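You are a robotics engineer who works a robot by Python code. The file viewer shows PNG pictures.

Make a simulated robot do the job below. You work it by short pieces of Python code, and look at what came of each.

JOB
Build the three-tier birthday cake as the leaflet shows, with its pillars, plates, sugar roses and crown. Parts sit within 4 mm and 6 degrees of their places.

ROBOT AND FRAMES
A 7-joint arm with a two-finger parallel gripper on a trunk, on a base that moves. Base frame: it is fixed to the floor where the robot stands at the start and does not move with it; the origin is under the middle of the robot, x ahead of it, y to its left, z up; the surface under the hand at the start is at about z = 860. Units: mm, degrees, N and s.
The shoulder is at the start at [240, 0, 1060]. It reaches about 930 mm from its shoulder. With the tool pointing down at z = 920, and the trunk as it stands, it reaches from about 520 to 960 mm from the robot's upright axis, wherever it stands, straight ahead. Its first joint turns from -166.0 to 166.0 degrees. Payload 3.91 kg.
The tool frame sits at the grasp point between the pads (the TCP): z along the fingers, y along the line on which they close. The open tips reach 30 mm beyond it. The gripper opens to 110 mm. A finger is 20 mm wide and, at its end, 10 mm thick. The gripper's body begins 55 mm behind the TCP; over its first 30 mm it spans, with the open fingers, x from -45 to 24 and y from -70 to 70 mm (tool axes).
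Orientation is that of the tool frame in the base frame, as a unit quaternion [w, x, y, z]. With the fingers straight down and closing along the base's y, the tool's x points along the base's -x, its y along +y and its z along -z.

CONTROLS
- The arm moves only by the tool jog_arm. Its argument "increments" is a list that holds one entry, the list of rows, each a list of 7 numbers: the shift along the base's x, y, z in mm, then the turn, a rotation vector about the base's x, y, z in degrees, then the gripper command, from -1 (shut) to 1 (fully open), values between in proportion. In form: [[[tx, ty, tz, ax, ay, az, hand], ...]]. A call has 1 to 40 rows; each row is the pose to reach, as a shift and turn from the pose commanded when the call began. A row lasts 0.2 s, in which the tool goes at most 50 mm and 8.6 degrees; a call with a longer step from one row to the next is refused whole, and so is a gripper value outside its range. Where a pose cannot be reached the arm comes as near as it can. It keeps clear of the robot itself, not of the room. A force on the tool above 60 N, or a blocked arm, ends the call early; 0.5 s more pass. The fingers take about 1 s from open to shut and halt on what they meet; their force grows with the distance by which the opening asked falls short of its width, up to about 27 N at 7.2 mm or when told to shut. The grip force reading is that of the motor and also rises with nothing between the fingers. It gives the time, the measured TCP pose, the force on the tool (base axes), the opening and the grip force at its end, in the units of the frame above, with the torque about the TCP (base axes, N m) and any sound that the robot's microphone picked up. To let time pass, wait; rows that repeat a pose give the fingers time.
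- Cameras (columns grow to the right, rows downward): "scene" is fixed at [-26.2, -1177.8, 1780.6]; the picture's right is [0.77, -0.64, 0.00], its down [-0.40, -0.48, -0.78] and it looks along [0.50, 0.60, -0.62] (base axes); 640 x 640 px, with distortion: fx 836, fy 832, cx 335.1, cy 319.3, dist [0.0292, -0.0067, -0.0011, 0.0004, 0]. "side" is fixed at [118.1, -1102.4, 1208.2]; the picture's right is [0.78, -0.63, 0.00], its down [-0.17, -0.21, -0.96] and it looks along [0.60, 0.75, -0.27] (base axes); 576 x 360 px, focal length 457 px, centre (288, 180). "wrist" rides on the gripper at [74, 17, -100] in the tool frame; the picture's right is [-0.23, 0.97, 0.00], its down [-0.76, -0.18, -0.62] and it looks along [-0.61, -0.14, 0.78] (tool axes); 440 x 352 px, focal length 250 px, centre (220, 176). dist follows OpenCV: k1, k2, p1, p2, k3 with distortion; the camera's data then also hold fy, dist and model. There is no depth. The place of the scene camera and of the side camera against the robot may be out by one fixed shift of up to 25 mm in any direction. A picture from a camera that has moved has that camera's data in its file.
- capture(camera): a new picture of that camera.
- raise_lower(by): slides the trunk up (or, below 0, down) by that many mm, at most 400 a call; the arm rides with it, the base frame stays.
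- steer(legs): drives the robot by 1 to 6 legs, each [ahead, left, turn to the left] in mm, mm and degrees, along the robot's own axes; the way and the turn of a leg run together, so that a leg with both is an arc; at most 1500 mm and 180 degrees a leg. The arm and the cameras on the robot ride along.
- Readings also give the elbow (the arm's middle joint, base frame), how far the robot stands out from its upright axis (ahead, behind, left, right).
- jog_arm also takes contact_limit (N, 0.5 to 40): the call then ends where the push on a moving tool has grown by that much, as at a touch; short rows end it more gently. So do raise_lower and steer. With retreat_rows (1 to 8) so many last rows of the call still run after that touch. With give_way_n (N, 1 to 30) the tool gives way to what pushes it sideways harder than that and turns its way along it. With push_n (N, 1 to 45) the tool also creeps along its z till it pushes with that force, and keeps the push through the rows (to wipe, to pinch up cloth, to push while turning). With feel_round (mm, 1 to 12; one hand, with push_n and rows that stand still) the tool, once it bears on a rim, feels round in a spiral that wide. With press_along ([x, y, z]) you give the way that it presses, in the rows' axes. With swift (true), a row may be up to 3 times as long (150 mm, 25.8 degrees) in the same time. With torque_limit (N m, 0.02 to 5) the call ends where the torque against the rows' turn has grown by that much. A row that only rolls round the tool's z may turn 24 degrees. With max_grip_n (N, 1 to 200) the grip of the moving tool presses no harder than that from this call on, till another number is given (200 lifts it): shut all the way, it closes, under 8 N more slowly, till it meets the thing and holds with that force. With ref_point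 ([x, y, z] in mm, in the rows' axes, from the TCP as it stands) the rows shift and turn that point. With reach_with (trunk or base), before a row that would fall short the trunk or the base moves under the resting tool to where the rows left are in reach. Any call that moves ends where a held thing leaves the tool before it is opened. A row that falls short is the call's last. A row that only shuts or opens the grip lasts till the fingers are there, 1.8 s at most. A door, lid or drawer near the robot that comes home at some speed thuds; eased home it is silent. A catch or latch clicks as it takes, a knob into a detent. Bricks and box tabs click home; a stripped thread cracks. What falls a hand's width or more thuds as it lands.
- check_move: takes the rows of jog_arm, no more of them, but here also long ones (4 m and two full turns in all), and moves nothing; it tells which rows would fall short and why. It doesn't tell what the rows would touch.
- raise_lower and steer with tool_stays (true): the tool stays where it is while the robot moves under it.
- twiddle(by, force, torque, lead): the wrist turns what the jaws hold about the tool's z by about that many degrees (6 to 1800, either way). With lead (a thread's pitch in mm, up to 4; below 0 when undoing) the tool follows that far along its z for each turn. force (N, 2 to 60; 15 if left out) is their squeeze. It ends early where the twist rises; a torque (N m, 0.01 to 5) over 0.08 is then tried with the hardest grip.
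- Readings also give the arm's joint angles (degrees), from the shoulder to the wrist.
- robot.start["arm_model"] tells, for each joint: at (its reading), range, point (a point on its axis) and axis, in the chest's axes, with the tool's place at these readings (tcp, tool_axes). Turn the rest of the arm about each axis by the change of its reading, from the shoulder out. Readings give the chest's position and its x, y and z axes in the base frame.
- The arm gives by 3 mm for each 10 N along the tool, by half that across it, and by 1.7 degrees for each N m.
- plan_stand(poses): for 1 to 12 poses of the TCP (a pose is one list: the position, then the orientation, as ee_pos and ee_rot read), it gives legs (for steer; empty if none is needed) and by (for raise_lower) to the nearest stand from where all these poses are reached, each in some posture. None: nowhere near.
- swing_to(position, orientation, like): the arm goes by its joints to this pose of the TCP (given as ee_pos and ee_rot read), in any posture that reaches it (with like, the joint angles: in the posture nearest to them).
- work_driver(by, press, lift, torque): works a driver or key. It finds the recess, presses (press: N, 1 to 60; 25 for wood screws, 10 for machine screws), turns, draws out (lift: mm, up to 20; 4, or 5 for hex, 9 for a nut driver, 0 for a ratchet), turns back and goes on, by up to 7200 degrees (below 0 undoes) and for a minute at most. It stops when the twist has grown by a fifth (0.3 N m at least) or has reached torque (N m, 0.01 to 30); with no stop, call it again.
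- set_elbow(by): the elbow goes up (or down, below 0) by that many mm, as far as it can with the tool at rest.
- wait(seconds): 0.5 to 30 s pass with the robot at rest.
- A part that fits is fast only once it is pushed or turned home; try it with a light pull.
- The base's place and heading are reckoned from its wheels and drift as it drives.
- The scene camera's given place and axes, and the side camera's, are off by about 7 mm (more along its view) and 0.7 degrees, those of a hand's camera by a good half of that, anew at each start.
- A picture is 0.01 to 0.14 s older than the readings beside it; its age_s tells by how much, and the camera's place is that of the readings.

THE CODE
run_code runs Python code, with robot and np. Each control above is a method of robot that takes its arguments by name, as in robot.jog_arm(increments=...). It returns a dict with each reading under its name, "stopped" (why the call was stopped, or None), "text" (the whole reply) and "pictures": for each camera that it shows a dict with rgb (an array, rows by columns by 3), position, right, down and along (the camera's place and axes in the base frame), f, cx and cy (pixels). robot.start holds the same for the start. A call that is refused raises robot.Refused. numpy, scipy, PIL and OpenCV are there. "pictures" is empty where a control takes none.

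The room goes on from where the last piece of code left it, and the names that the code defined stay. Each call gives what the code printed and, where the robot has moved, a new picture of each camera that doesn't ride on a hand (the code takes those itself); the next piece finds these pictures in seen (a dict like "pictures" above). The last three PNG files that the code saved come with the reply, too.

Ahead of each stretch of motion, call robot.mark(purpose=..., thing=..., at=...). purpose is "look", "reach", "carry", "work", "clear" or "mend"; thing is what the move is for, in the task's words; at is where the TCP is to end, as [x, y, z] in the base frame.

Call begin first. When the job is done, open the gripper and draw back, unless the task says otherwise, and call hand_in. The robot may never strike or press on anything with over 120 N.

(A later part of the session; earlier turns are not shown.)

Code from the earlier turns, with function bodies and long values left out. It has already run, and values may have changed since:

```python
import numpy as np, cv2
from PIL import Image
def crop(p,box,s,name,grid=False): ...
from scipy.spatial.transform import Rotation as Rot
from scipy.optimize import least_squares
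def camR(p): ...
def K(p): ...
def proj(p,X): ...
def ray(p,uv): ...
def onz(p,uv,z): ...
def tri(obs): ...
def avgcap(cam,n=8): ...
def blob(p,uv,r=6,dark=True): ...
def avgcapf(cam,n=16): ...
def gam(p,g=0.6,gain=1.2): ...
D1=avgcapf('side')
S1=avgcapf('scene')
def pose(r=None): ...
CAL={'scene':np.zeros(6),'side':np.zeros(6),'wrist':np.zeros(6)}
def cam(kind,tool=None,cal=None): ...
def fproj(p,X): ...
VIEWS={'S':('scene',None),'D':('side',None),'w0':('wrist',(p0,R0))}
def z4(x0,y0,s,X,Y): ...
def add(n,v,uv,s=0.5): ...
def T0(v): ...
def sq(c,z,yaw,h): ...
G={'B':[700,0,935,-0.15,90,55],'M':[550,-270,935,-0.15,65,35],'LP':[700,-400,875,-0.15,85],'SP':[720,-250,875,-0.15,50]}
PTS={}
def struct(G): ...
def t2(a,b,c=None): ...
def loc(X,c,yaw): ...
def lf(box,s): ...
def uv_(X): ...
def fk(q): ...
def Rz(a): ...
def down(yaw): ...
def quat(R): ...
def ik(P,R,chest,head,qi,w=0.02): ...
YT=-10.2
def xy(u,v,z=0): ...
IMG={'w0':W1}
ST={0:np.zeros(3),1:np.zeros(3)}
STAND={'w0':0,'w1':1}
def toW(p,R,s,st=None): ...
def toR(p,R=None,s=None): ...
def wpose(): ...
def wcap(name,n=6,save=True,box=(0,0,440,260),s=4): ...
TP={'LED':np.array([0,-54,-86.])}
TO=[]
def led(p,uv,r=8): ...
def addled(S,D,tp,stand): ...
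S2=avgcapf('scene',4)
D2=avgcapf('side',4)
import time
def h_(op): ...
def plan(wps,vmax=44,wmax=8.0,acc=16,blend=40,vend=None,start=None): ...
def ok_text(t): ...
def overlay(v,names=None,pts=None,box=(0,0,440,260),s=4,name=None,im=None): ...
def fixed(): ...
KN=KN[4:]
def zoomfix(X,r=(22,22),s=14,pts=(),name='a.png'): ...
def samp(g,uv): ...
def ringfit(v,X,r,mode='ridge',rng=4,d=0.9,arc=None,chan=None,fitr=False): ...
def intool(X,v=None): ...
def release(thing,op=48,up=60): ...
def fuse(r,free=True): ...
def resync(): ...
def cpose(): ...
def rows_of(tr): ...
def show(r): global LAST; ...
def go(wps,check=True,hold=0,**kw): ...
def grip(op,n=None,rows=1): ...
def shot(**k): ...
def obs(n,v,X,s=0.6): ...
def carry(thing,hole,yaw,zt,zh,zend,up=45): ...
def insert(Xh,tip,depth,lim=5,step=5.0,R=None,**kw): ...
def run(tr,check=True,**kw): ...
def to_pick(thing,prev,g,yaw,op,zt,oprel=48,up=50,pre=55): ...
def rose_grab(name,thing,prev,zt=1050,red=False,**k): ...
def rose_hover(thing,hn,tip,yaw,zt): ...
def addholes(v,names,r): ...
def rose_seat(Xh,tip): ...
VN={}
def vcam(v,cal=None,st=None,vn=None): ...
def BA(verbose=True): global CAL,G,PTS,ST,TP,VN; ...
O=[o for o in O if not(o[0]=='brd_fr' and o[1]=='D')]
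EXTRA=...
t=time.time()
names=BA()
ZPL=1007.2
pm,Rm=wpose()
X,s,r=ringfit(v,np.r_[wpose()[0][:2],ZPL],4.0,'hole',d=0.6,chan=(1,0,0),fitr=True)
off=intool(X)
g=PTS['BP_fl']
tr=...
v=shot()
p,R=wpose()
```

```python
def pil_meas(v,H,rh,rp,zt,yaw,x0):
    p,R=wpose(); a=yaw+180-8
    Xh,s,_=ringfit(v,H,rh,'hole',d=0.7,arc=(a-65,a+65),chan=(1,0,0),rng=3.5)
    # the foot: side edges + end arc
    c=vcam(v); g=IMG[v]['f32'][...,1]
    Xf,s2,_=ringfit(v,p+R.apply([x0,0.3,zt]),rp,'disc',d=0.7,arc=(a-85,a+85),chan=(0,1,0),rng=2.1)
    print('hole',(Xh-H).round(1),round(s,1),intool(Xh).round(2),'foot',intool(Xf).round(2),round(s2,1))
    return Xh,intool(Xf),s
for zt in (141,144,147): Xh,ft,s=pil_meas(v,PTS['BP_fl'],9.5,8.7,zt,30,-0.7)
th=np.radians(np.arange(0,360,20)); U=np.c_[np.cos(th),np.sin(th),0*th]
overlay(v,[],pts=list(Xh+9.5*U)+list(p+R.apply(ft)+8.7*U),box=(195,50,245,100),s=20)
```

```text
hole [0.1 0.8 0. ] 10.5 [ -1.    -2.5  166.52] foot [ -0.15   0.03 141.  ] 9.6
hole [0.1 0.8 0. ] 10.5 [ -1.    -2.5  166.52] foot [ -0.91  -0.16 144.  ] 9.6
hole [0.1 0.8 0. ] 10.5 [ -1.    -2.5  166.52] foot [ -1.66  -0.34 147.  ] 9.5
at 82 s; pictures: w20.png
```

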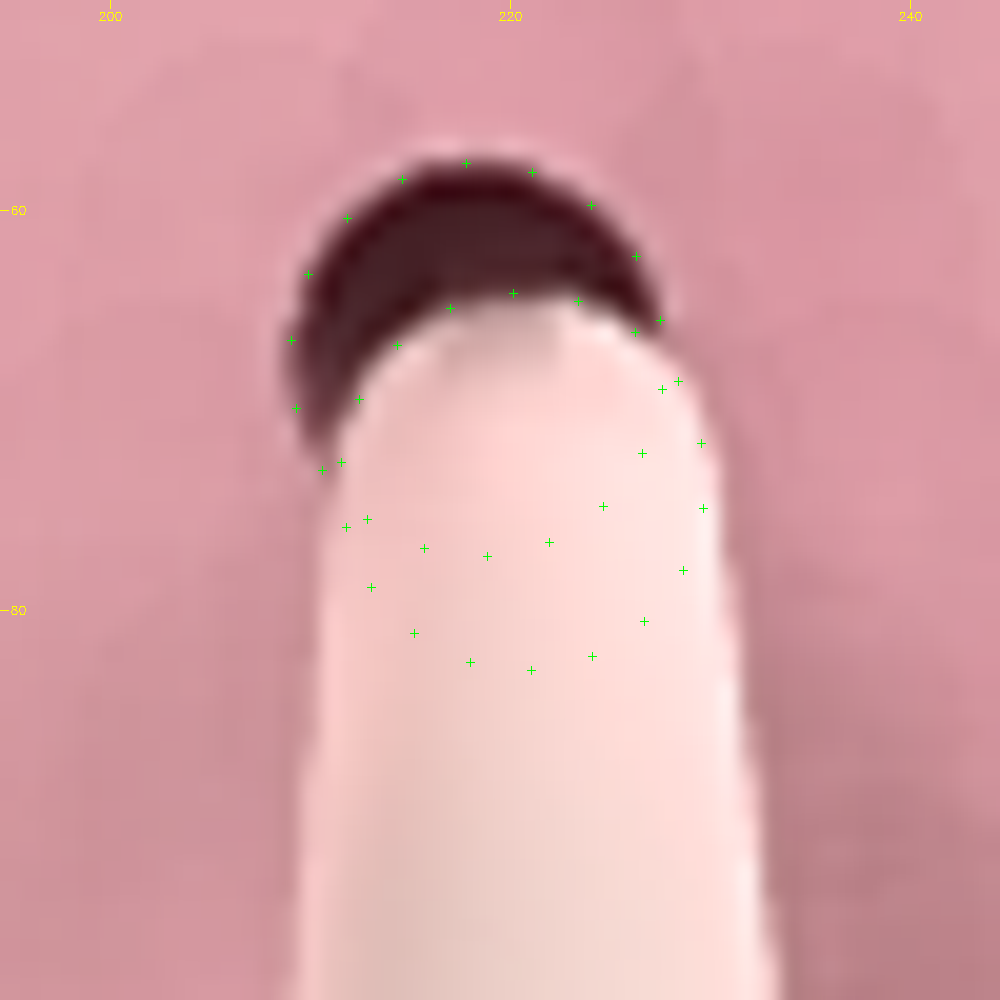

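```python
tipP=np.array([-0.7,-0.1,147.])
insert(Xh,tipP,92,lim=9)
v=shot(); overlay(v,list(PTS)); p,R=wpose(); print('top of pillar',p[2]-6.9)
```

```text
shift [  1.44  -1.97 -19.52]
t 87.2 F [-0.6, 0.8, 2.3] T [0.1, 0.04, 0.01] open 17.1 ff 15.0 q [-85.9, 96.5, 85.1, 81.8, 84.2, 95.7, 142.8] elb [405.9, 66.0, 1183.4]
    ["stopped in row 23: the force on the tool changed by as much as was asked; the commanded pose now lies on the row's line, as far along as the tool got"]
   rows 23 world [ 767.6   51.7 1017.7] err [ 0.1 -0.3  5.6] [0.02 0.08 0.02]
top of pillar 1010.8000000000001
at 87 s; pictures: scene, side, w21.png
```

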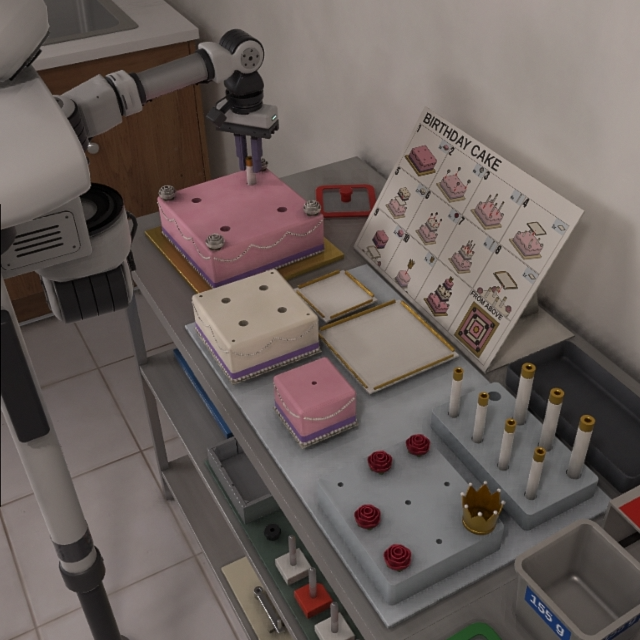

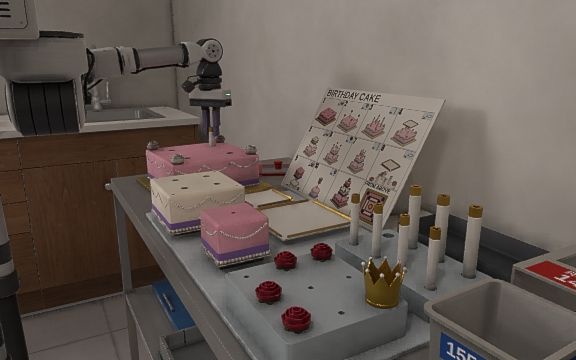

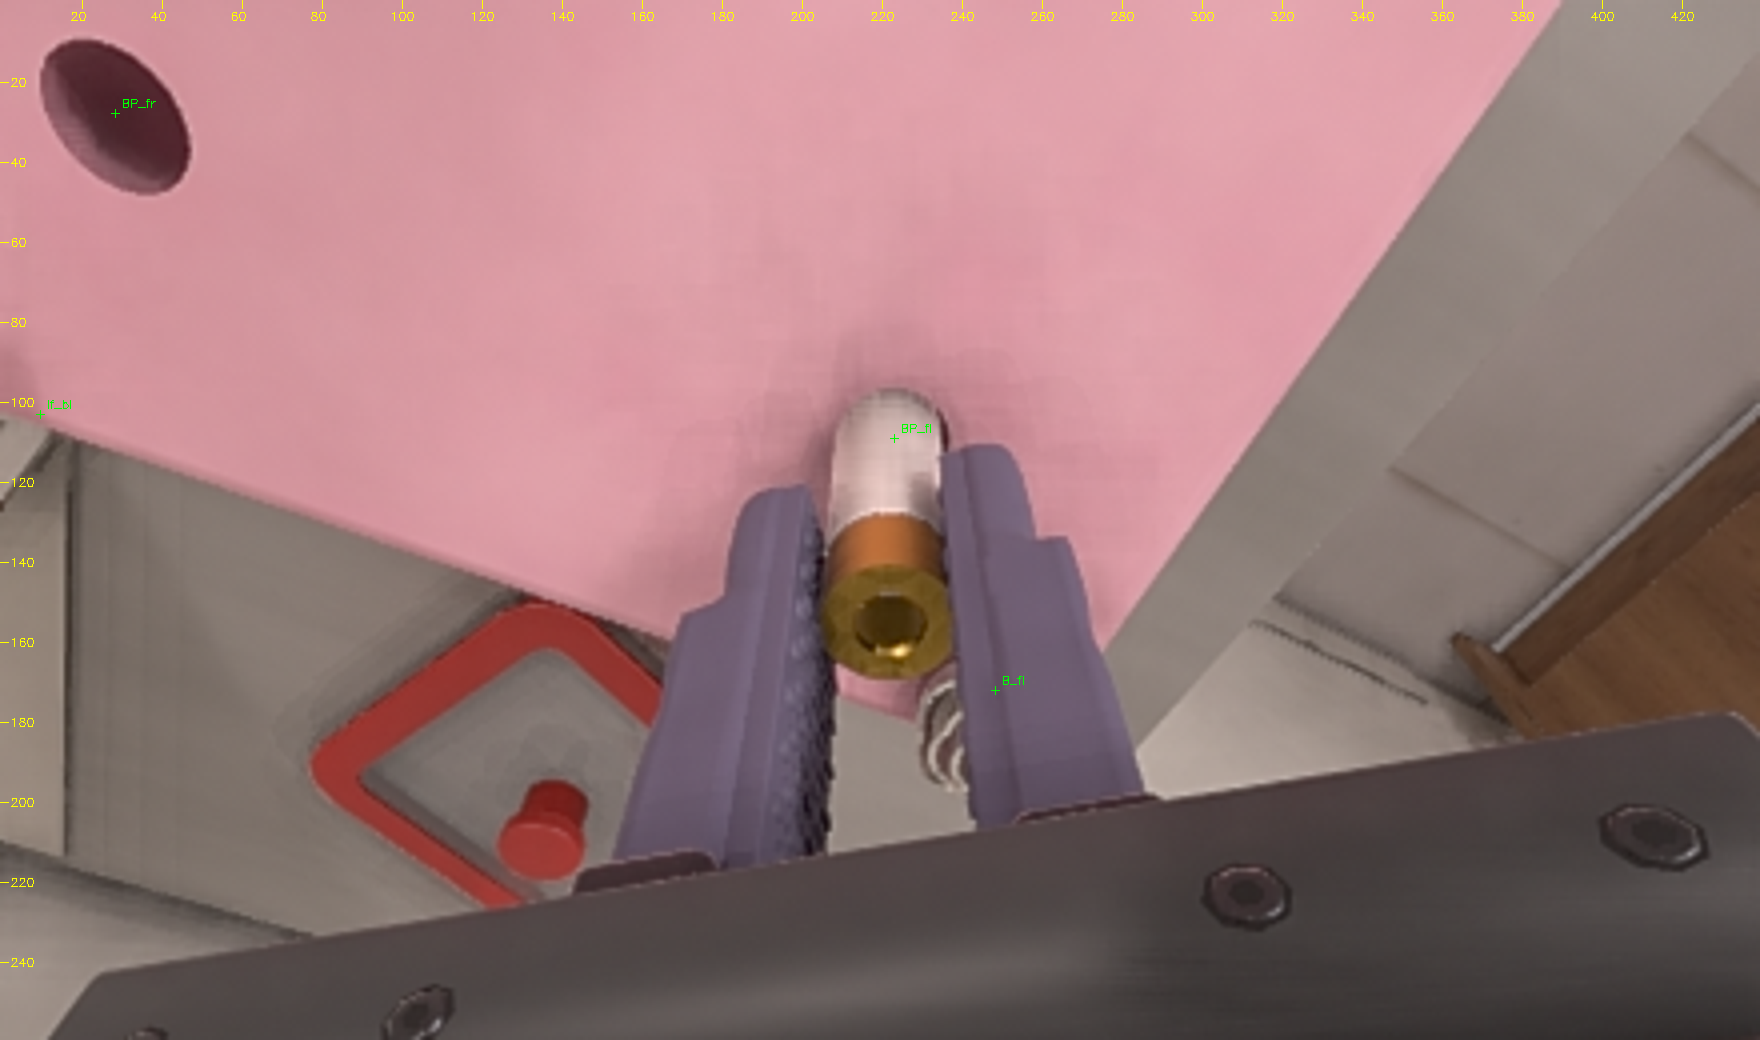

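```python
def pil_grab(name,thing,prev,ztop,zt,rs=4.15,op=32,oprel=34,up=50,yaw=YT):
    to_pick(thing,prev,np.r_[PTS[name][:2],ztop+6],yaw,op,zt,oprel=oprel,up=up)
    v=shot(); X,s,r=ringfit(v,np.r_[PTS[name][:2],ztop],rs,'hole',d=0.6,chan=(1,0,0)); o=intool(X); print('pillar',(X-PTS[name]).round(1),round(s,1),o.round(2))
    if s<3 or abs(o[0])>4 or abs(o[1])>1.6:
        if s<3 or np.abs(o[:2]).max()>6: overlay(v,list(PTS)); raise RuntimeError('off')
        p,R=cpose(); go([(p+R.apply([o[0],o[1],0]),None,None)])
    r=grip(0,16); assert 11<r['opening']<19.5
    v=shot(); X,s,r=ringfit(v,np.r_[wpose()[0][:2],ztop],rs,'hole',d=0.6,chan=(1,0,0)); off=intool(X); print('in hand',off.round(2),round(s,1))
    return off
def pil_hover(thing,hn,off,L,yaw,zt,rh,rp,up=60):
    H=PTS[hn]; zt_=off[2]+L; tgt=H-down(yaw).apply([off[0],0,0])*[1,1,0]
    p,R=cpose()
    robot.mark(purpose='carry',thing=thing,at=list(map(float,toR(np.r_[tgt[:2],H[2]+60]))))
    go([([p[0],p[1],zt],None,None,up),([tgt[0],tgt[1],zt],down(yaw),None,30),([tgt[0],tgt[1],H[2]+zt_+20],None,None)],vend=6)
    v=shot(); Xh,ft,s=pil_meas(v,H,rh,rp,zt_-3.5,yaw,off[0]); p,R=wpose()
    overlay(v,[],pts=list(Xh+rh*U)+list(p+R.apply(ft)+rp*U),box=(180,45,260,185),s=7)
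    return v,Xh,np.array([ft[0],ft[1],zt_]),s
off=pil_grab('PL1','second long pillar','first long pillar',ZPL,1075)
v,Xh,tipP,s=pil_hover('second long pillar','BP_nl',off,140,35,1160,9.5,8.7)
```

```text
t 88.2 F [0.6, -0.1, 0.2] T [0.01, 0.0, 0.01] open 34.3 ff 0.1 q [-85.8, 96.5, 85.2, 81.8, 84.2, 95.7, 142.7] elb [410.1, 60.6, 1181.1]
    ['mean force: [-0.88, 0.62, 2.12]']
t 93.1 F [-0.6, -0.1, 0.1] T [-0.02, 0.02, 0.0] open 32.3 ff 0.1 q [-6.6, 100.8, 91.3, 78.6, 79.3, 91.0, 108.0] elb [627.5, -336.8, 1205.2]
   rows 23 world [ 714.4 -687.2 1012.9] err [-1.2 -0.6 -0.3] [ 0.22 -0.13 -0.31]
pillar [-0.9  0.6 -0. ] 7.5 [-0.02  1.11  5.7 ]
t 94.3 F [0.0, -0.2, 0.1] T [-0.01, 0.01, 0.01] open 17.4 ff 15.1 q [-6.7, 100.8, 91.3, 78.6, 79.3, 91.0, 108.0] elb [627.5, -336.8, 1205.2]
    ['mean force: [-0.14, 0.21, 0.02]']
in hand [-0.06  0.37  5.8 ] 5.8
t 99.8 F [-0.6, 0.0, -0.4] T [0.01, 0.0, 0.01] open 17.3 ff 14.8 q [-103.8, 104.2, 75.2, 95.9, 74.0, 102.8, 138.8] elb [296.9, 75.2, 1237.5]
   rows 25 world [ 648.1   66.3 1120.3] err [ 0.7 -0.5 -2. ] [ 0.    0.   -0.06]
hole [ 0.2 -1.3  0. ] 10.2 [  0.75  -0.35 163.82] foot [ -0.36   0.45 142.3 ] 9.2
at 100 s; pictures: scene, side, w24.png
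```

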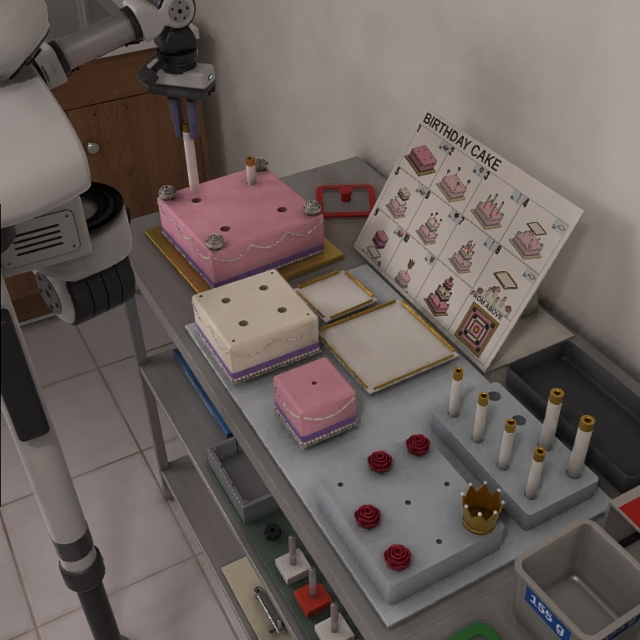

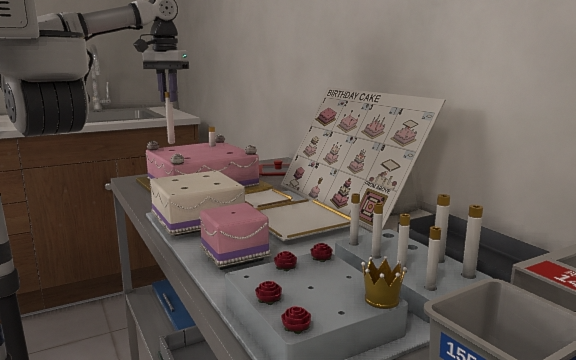

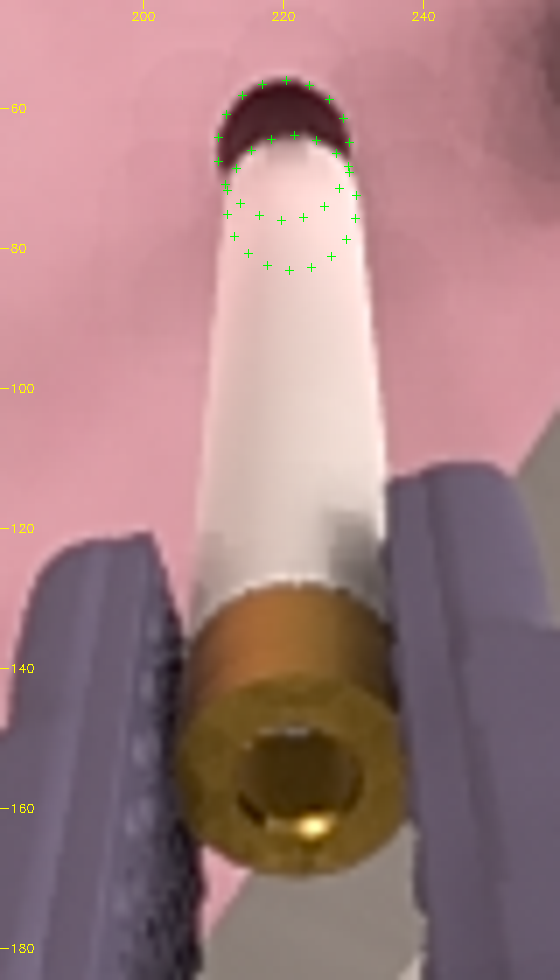

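```python
def pil_seat(Xh,tip,depth,ztop,off):
    insert(Xh,tip,depth+5,lim=9); z=wpose()[0][2]-off[2]; print('top of pillar',z); 
    if ztop: assert abs(z-ztop)<2.5,'not seated'
pil_seat(Xh,tipP,86,1010.8,off)
off=pil_grab('PL2','third long pillar','second long pillar',ZPL,1075)
v,Xh,tipP,s=pil_hover('third long pillar','BP_fr',off,140,22,1155,9.5,8.7)
```

```text
shift [ -0.46  -1.29 -18.01]
t 105.3 F [-0.4, -0.2, 2.7] T [0.04, 0.0, -0.01] open 17.3 ff 14.8 q [-105.6, 96.4, 83.2, 102.6, 82.3, 94.9, 136.7] elb [285.3, 86.7, 1182.0]
    ["stopped in row 23: the force on the tool changed by as much as was asked; the commanded pose now lies on the row's line, as far along as the tool got"]
   rows 23 world [ 647.8   65.3 1017.5] err [ 0.6 -0.   5. ] [-0.01 -0.36 -0.04]
top of pillar 1011.6983233988141
t 105.9 F [0.8, -0.5, -0.1] T [0.02, 0.0, 0.01] open 34.6 ff 0.1 q [-105.4, 96.4, 83.3, 102.2, 82.0, 95.1, 136.9] elb [286.8, 85.0, 1185.1]
    ['mean force: [0.23, 0.04, 1.15]']
t 111.0 F [-1.4, 0.0, 0.0] T [0.05, 0.02, -0.02] open 32.7 ff 0.1 q [2.8, 100.9, 93.7, 68.6, 78.7, 90.6, 108.0] elb [613.7, -390.5, 1204.7]
   rows 24 world [ 705.6 -743.2 1013.2] err [0.  0.4 0. ] [ 0.1  -0.12  0.38]
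pillar [-0.5 -0.2  0. ] 7.0 [ 0.42 -0.66  6.  ]
t 112.5 F [-0.1, -0.8, 0.1] T [0.0, 0.01, 0.01] open 17.1 ff 16.1 q [2.9, 100.9, 93.7, 68.6, 78.7, 90.6, 108.4] elb [615.2, -392.8, 1209.0]
    ['mean force: [0.11, 0.07, -0.01]']
in hand [0.68 0.69 4.9 ] 5.6
t 117.5 F [-0.1, 0.3, 0.5] T [0.02, 0.01, 0.02] open 17.1 ff 16.1 q [-83.0, 104.5, 75.9, 92.8, 74.5, 103.2, 134.0] elb [420.6, 45.1, 1237.1]
   rows 23 world [ 752.3  -67.2 1123.1] err [-1.  -1.1  1.7] [0.32 0.18 0.06]
hole [ 0.8 -0.6  0. ] 10.1 [ -1.27  -1.31 166.61] foot [  0.12   0.14 141.4 ] 9.5
at 118 s; pictures: scene, side, w27.png
```

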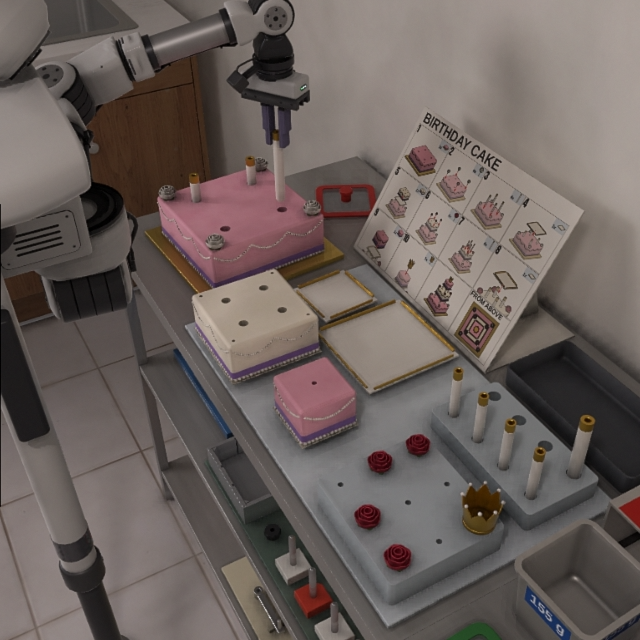

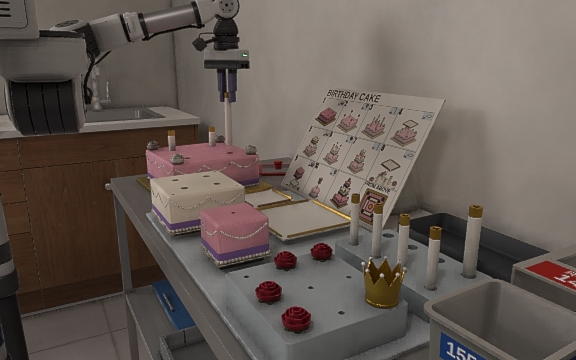

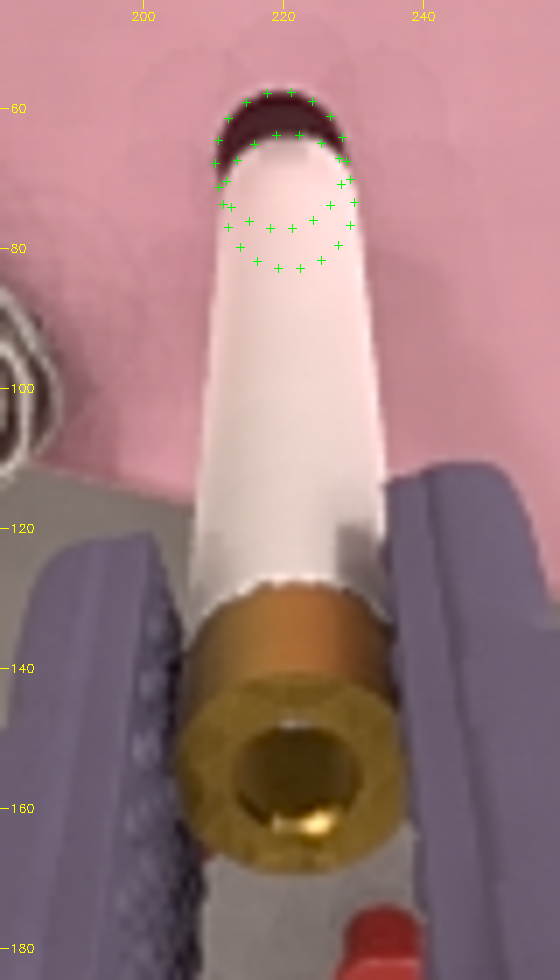

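```python
pil_seat(Xh,tipP,86,1011,off)
off=pil_grab('PL3','fourth long pillar','third long pillar',ZPL,1075)
v,Xh,tipP,s=pil_hover('fourth long pillar','BP_nr',off,140,15,1155,9.5,8.7)
```

```text
shift [  1.77  -0.7  -21.72]
t 122.8 F [-2.5, 0.2, 2.5] T [0.01, 0.2, 0.0] open 17.1 ff 15.8 q [-84.2, 96.7, 83.8, 98.5, 82.3, 95.3, 132.4] elb [419.1, 58.3, 1186.5]
    ["stopped in row 23: the force on the tool changed by as much as was asked; the commanded pose now lies on the row's line, as far along as the tool got"]
   rows 23 world [ 754.7  -66.5 1017.3] err [0.  0.7 8. ] [-0.16  0.16 -0.07]
top of pillar 1012.4009133021093
t 124.0 F [1.0, 0.9, -0.1] T [0.02, -0.02, 0.0] open 34.4 ff 0.1 q [-84.4, 96.7, 83.7, 98.7, 82.3, 95.2, 132.3] elb [416.7, 57.1, 1184.1]
    ['mean force: [-0.29, -0.09, 0.2]']
t 129.1 F [0.1, -0.5, -0.1] T [-0.01, 0.01, 0.0] open 32.4 ff 0.0 q [13.8, 99.3, 93.7, 54.5, 80.3, 92.5, 111.4] elb [588.5, -454.6, 1193.7]
   rows 23 world [ 695.4 -798.6 1012. ] err [-0.1  2.  -1.2] [ 0.    0.   -0.19]
pillar [-1.3  2.1 -0. ] 7.4 [ 1.16 -0.06  4.8 ]
t 130.2 F [1.1, 0.4, 0.2] T [0.01, -0.02, 0.03] open 17.6 ff 16.3 q [13.8, 99.3, 93.7, 54.5, 80.4, 92.5, 111.4] elb [588.5, -454.6, 1193.7]
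    ['mean force: [0.01, -0.07, 0.04]']
in hand [1.15 0.62 4.6 ] 5.7
t 135.3 F [-0.2, 0.0, -0.6] T [-0.01, 0.02, 0.01] open 17.3 ff 15.9 q [-102.4, 104.2, 70.4, 112.9, 68.7, 101.6, 139.0] elb [305.0, 75.0, 1238.7]
   rows 24 world [ 633.9  -52.4 1120.1] err [-0.7 -0.3 -1. ] [-0.23 -0.03  0.09]
hole [-0.6  0.2  0. ] 10.1 [  0.88   1.07 163.61] foot [  0.81  -0.29 141.1 ] 9.2
at 135 s; pictures: scene, side, w30.png
```

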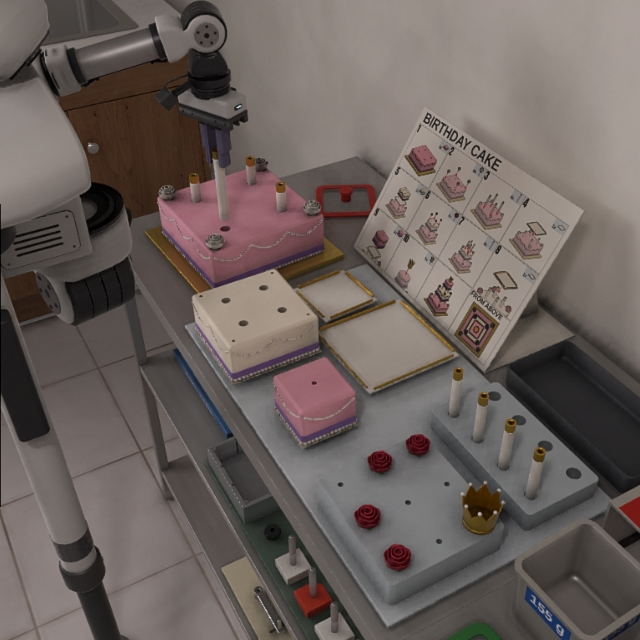

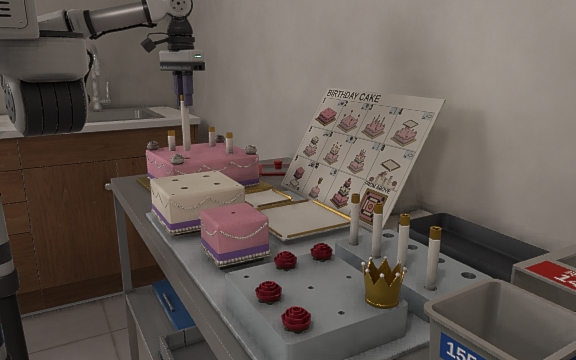

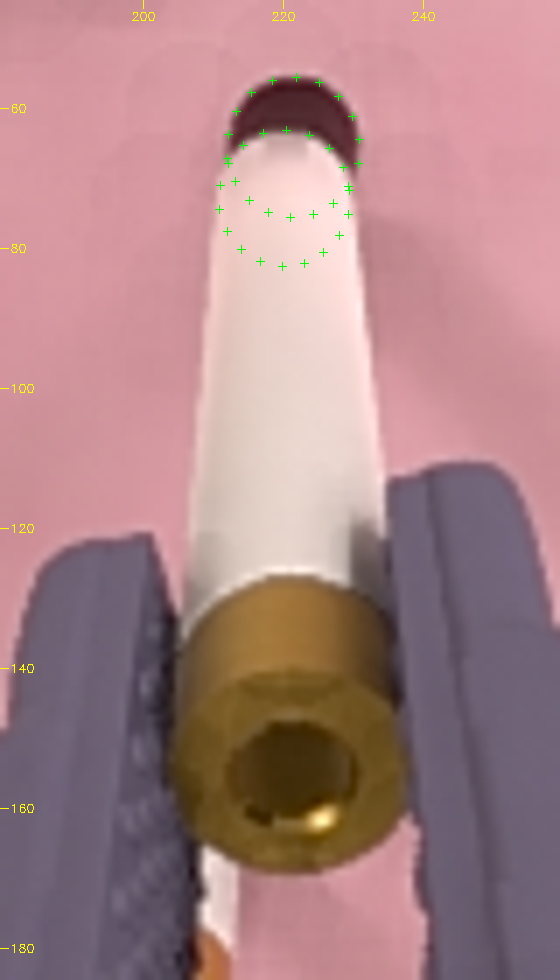

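```python
pil_seat(Xh,tipP,86,1011.3,off)
p,R=cpose(); robot.mark(purpose='clear',thing='fourth long pillar',at=list(map(float,toR(p+[0,0,60])))); grip(36)
v=shot(); S,D=fixed()
a=crop(gam(IMG['w18']),(330,0,400,70),12,'tmp_.jpg',10); b=crop(gam(IMG['w11']),(50,0,120,70),12,'tmp_.jpg',10)
Image.fromarray(np.hstack([a,b])).save('a.png')
a=crop(gam(S1),(350,340,470,400),12,'b.png',10); b=crop(gam(D1),(260,195,360,245),14,'c.png',10)
```

```text
shift [ -0.41   1.22 -19.02]
t 140.7 F [1.1, 0.0, 0.1] T [-0.02, 0.0, 0.01] open 17.3 ff 16.0 q [-103.6, 97.5, 81.3, 119.3, 79.1, 93.7, 137.7] elb [299.6, 83.1, 1188.8]
    ["stopped in row 23: the force on the tool changed by as much as was asked; the commanded pose now lies on the row's line, as far along as the tool got"]
   rows 23 world [ 634.9  -51.6 1015.4] err [ 1.  -0.6  4.7] [-0.12 -0.13  0.06]
top of pillar 1010.8021682058896
t 141.5 F [0.2, -0.9, 0.3] T [0.06, 0.01, -0.01] open 35.6 ff 0.0 q [-103.6, 97.4, 81.3, 119.3, 79.1, 93.7, 137.7] elb [299.6, 83.1, 1188.8]
    ['mean force: [-0.02, -0.06, -0.06]']
at 142 s; pictures: scene, side, a.png, b.png, c.png
```

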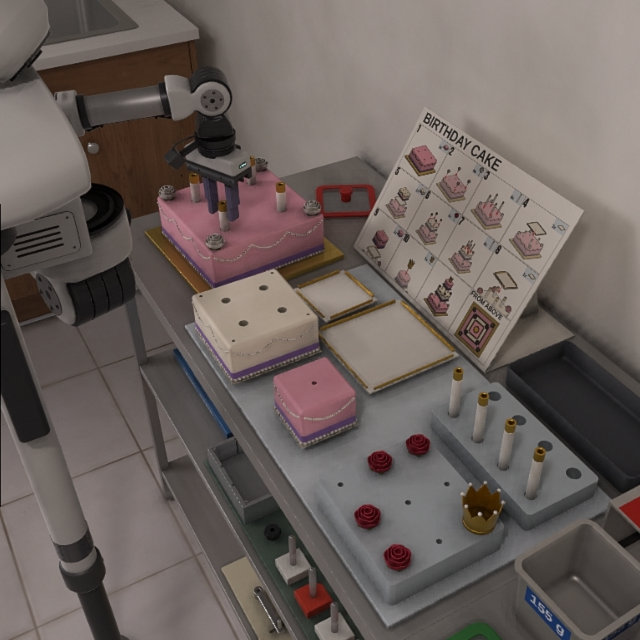

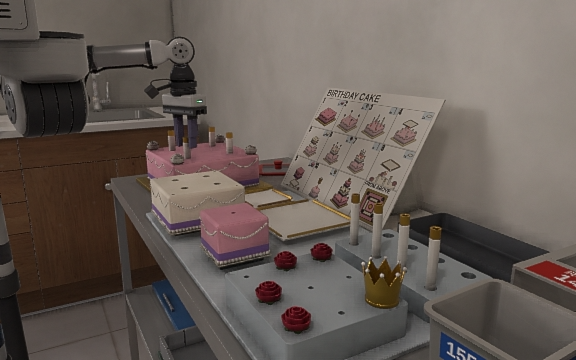

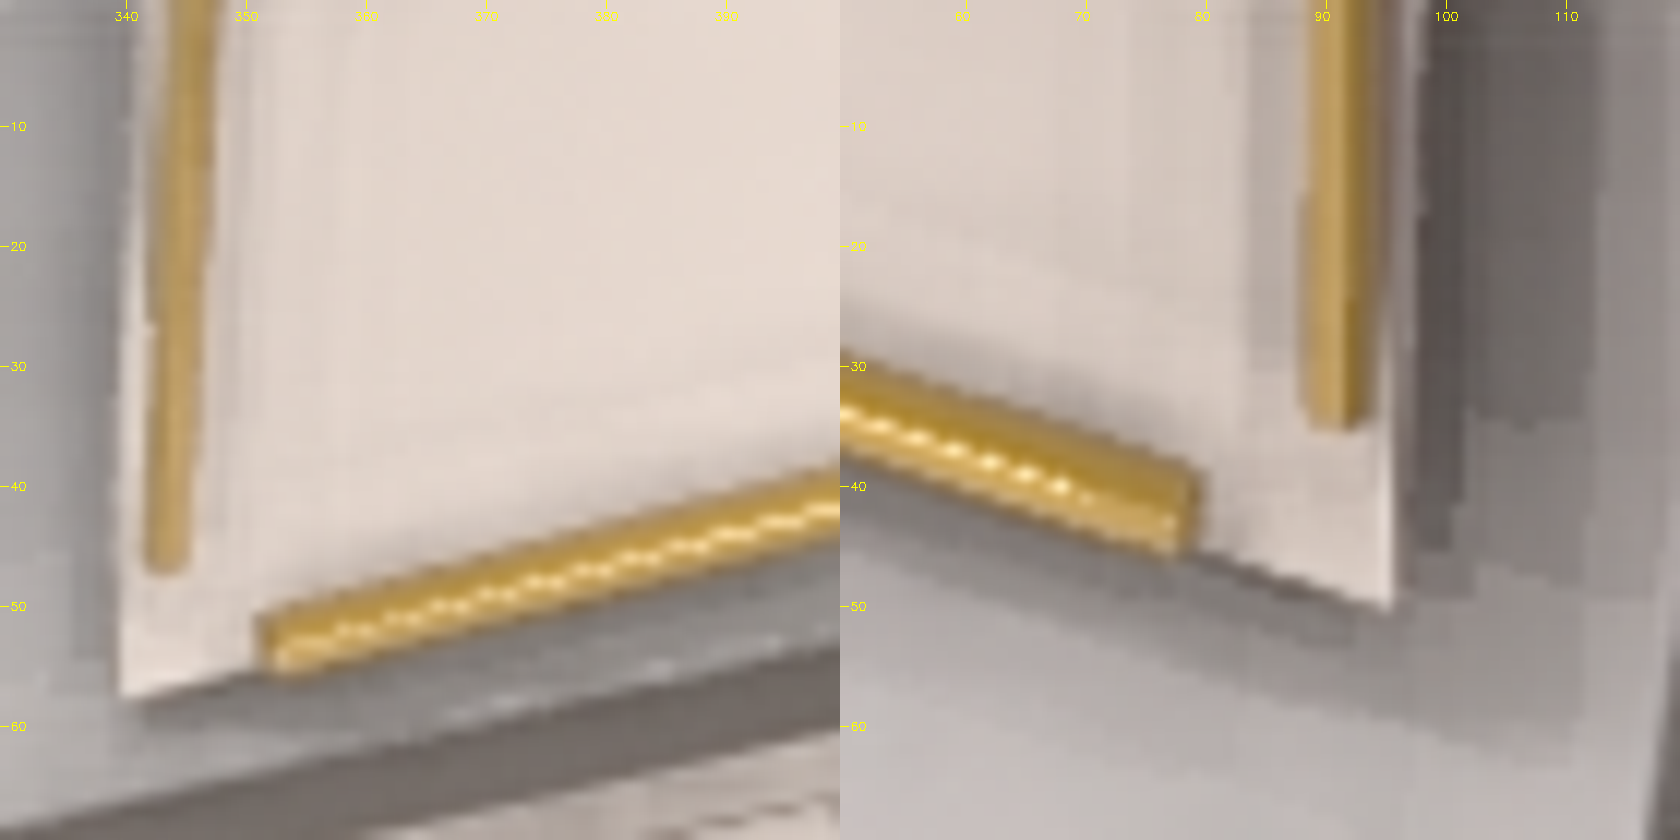

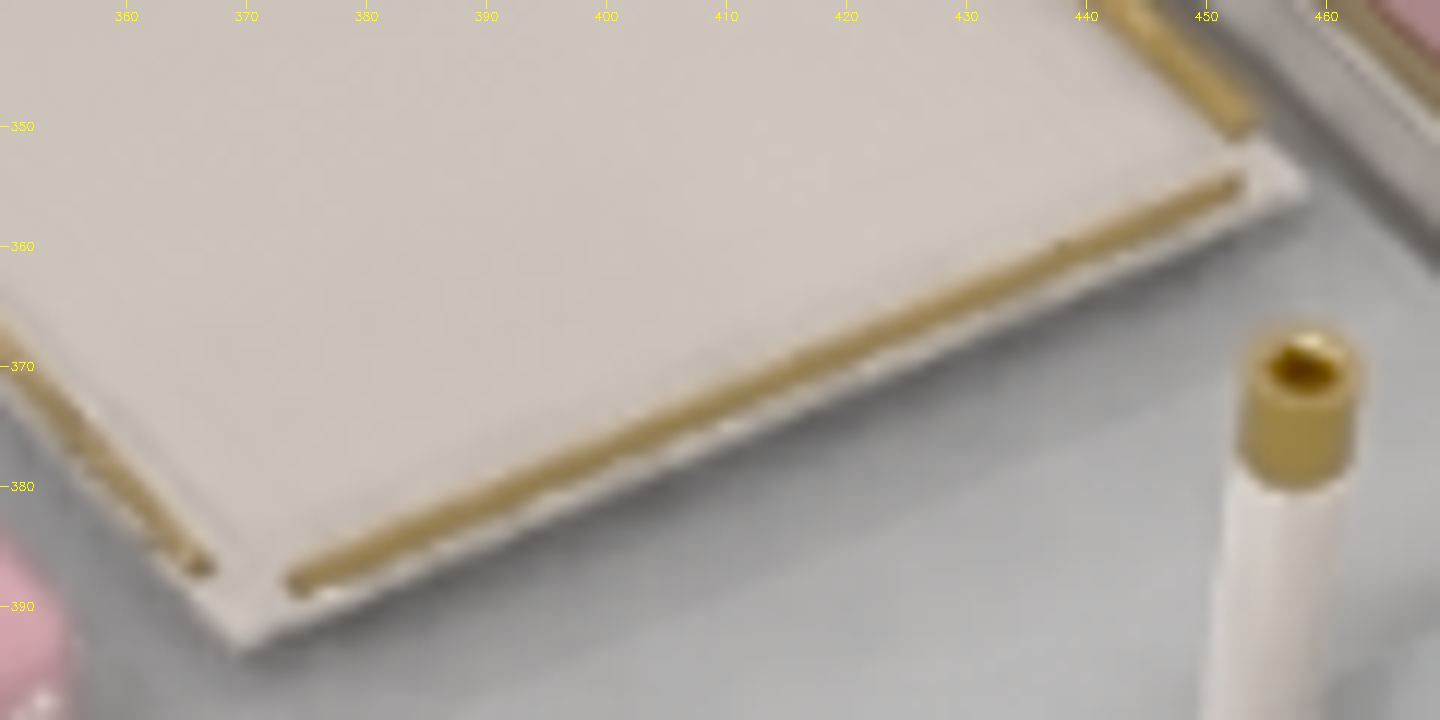

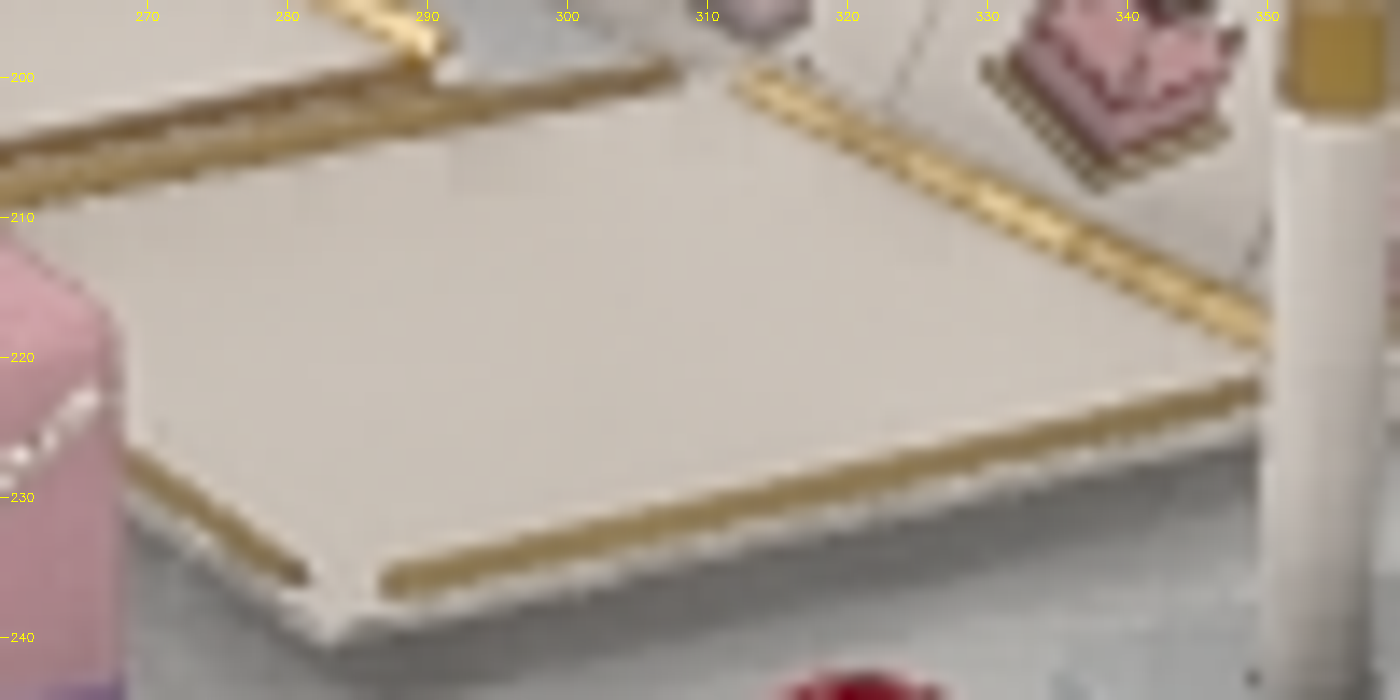

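```python
import matplotlib
```

```text
Traceback (most recent call last):
  File "code38", line 2, in <module>
    import matplotlib
ModuleNotFoundError: No module named 'matplotlib'
at 142 s; pictures: none, as the robot has not moved
```

```python
IMG['S1']=S1; IMG['D1']=D1
def rimprof(v,img,g,side,trange):
    c=vcam(v,vn=VN); f=IMG[img]['f32']; gold=(f[...,0]-f[...,2])/(f[...,0]+f[...,2]+1)
    x,y,z,yaw,h=G[g]; a=yaw+np.radians(side); n=np.array([np.cos(a),np.sin(a),0]); t=np.array([-n[1],n[0],0]); C=np.array([x,y,z])
    ds=np.arange(h-16,h+12,0.25); ts=np.linspace(*trange,15)
    P=np.array([samp(gold,fproj(c,C+d*n+ts[:,None]*t)).mean() for d in ds]); B=np.array([samp(f.mean(2),fproj(c,C+d*n+ts[:,None]*t)).mean() for d in ds])
    lo=np.median(P[:16]); th=(lo+P.max())/2; ii=np.where(P>th)[0]
    r=C+h*n+np.mean(trange)*t-c['position']; sl=(r@n)/r[2]   # dd/dz along the ray
    gB=np.gradient(B); k=np.argmin(gB[ii[-1]+2:])+ii[-1]+2
    print(v,g,side,'gold from edge: %.1f..%.1f'%(ds[ii[0]]-h,ds[ii[-1]]-h),'slope %.2f'%sl,'outer edge %.1f'%(ds[k]-h))
for v,img,g,side,tr_ in [('S','S1','LP',-90,(-60,60)),('S','S1','LP',0,(-60,60)),('S','S1','LP',180,(0,60)),('S','S1','LP',90,(-60,60)),
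   ('D','D1','LP',-90,(-60,40)),('D','D1','LP',0,(-20,60)),('D','D1','LP',180,(30,70)),
   ('w1','w1','LP',-90,(-60,60)),('w1','w1','LP',0,(-60,60)),('w1','w1','LP',180,(0,60)),('w1','w1','LP',90,(-70,-10)),
   ('w18','w18','LP',-90,(45,72)),('w18','w18','LP',0,(-70,-30)),('w11','w11','SP',0,(10,40)),('w11','w11','SP',90,(-42,-25)),
   ('w17','w17','SP',0,(-30,30)),('w17','w17','SP',90,(-30,30)),('w17','w17','SP',-90,(-30,30)),('w17','w17','SP',180,(-40,-10)),('S','S1','SP',0,(-30,30)),('S','S1','SP',-90,(-30,30)),('S','S1','SP',90,(-30,30))]:
    rimprof(v,img,g,side,tr_)
```

```text
S LP -90 gold from edge: -7.2..-2.0 slope 0.85 outer edge 2.5
S LP 0 gold from edge: -4.0..3.5 slope -0.76 outer edge 6.0
S LP 180 gold from edge: -5.5..-0.8 slope 0.57 outer edge 2.8
S LP 90 gold from edge: -3.0..8.0 slope -1.04 outer edge 8.5
D LP -90 gold from edge: -12.2..-6.0 slope 2.07 outer edge 4.8
D LP 0 gold from edge: -4.5..10.8 slope -1.69 outer edge 11.2
D LP 180 gold from edge: -8.2..-2.5 slope 1.17 outer edge 3.2
w1 LP -90 gold from edge: -3.8..0.5 slope -0.11 outer edge 2.0
w1 LP 0 gold from edge: -2.2..8.5 slope -0.86 outer edge 9.0
w1 LP 180 gold from edge: -5.5..-1.0 slope 0.43 outer edge 1.0
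w1 LP 90 gold from edge: -4.2..0.5 slope -0.32 outer edge 1.8
w18 LP -90 gold from edge: -4.8..-1.2 slope 0.38 outer edge 1.2
w18 LP 0 gold from edge: -4.0..1.5 slope -0.35 outer edge 9.8
w11 SP 0 gold from edge: -3.8..1.0 slope -0.34 outer edge 1.5
w11 SP 90 gold from edge: -4.8..-1.5 slope 0.36 outer edge 1.0
w17 SP 0 gold from edge: -2.2..4.2 slope -1.06 outer edge 11.8
w17 SP 90 gold from edge: -5.0..-1.0 slope 0.35 outer edge 1.2
w17 SP -90 gold from edge: -2.2..5.8 slope -0.76 outer edge 6.2
w17 SP 180 gold from edge: -5.2..-1.2 slope 0.65 outer edge 2.5
S SP 0 gold from edge: -4.2..3.5 slope -0.77 outer edge 8.8
Traceback (most recent call last):
  File "code39", line 17, in <module>
    rimprof(v,img,g,side,tr_)
    ~~~~~~~^^^^^^^^^^^^^^^^^^
  File "code39", line 10, in rimprof
    gB=np.gradient(B); k=np.argmin(gB[ii[-1]+2:])+ii[-1]+2
                         ~~~~~~~~~^^^^^^^^^^^^^^^
ValueError: attempt to get argmin of an empty sequence
at 142 s; pictures: none, as the robot has not moved
```

```python
def gridview(im,v,tp,plane,box,s):
    a=crop(gam(im,0.55,1.3),box,s,'tmp_.jpg'); c=vcam(v); p,R=tp
    def P(q): return tuple(((fproj(c,p+R.apply(q))[0]-box[:2]+0.5)*s).astype(int).tolist())
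    ax={'x':np.array([1,0,0]),'y':np.array([0,1,0])}[plane]
    for z in range(-260,41,20):
        for k in range(-60,101,20):
            cv2.circle(a,P(ax*k+[0,0,z]),2,(0,255,0) if k else (255,0,0),-1)
        cv2.putText(a,str(z),P(ax*-75+[0,0,z]),0,0.4,(255,255,0),1)
    return a
tp2=toW(*VIEWS['w1'][1],1); tpn=wpose()
a=gridview(S2,'S',tp2,'x',(205,50,365,300),5); b=gridview(D2,'D',tp2,'x',(160,0,285,125),10)
Image.fromarray(np.hstack([a,b])).save('a.png')
a=gridview(S,'S',tpn,'y',(150,55,280,230),6); b=gridview(D,'D',tpn,'y',(135,25,240,150),8)
Image.fromarray(np.hstack([a[:1000],b])).save('b.png')
# finger profile
c=vcam('w8'); p,R=toW(*VIEWS['w8'][1],1); o=R.inv().apply(c['position']-p)
for XY in [(1046,432),(1095,420),(1128,432),(1152,512),(1200,512),(1240,597),(1332,762),(712,508),(660,512),(640,535),(612,618),(566,642)]:
    d=R.inv().apply(ray(c,z4(0,0,4,*XY))[0]); print(XY,[(o+d*(x-o[0])/d[0]).round(1) for x in (10,8)])
```

```text
(1046, 432) [array([10. , 24.5, 29.5]), array([ 8. , 24.8, 33.9])]
(1095, 420) [array([10. , 31.2, 30. ]), array([ 8. , 31.7, 34.4])]
(1128, 432) [array([10. , 34.6, 24.3]), array([ 8. , 35.2, 28.5])]
(1152, 512) [array([10. , 33.2,  2.8]), array([ 8. , 33.8,  6.2])]
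(1200, 512) [array([10. , 38. ,  0.7]), array([ 8. , 38.8,  4.1])]
(1240, 597) [array([ 10. ,  37.6, -16.8]), array([  8. ,  38.4, -14. ])]
(1332, 762) [array([ 10. ,  38. , -41.2]), array([  8. ,  38.8, -39.2])]
(712, 508) [array([ 10. , -23.3,  28.2]), array([  8. , -24.6,  32.5])]
(660, 512) [array([ 10. , -31.6,  30.6]), array([  8. , -33.1,  34.9])]
(640, 535) [array([ 10. , -33.5,  24.5]), array([  8. , -35.1,  28.7])]
(612, 618) [array([ 10. , -32.9,   3.4]), array([  8. , -34.5,   6.8])]
(566, 642) [array([ 10. , -38.2,  -0.1]), array([  8. , -39.9,   3.2])]
at 142 s; pictures: b.png
```

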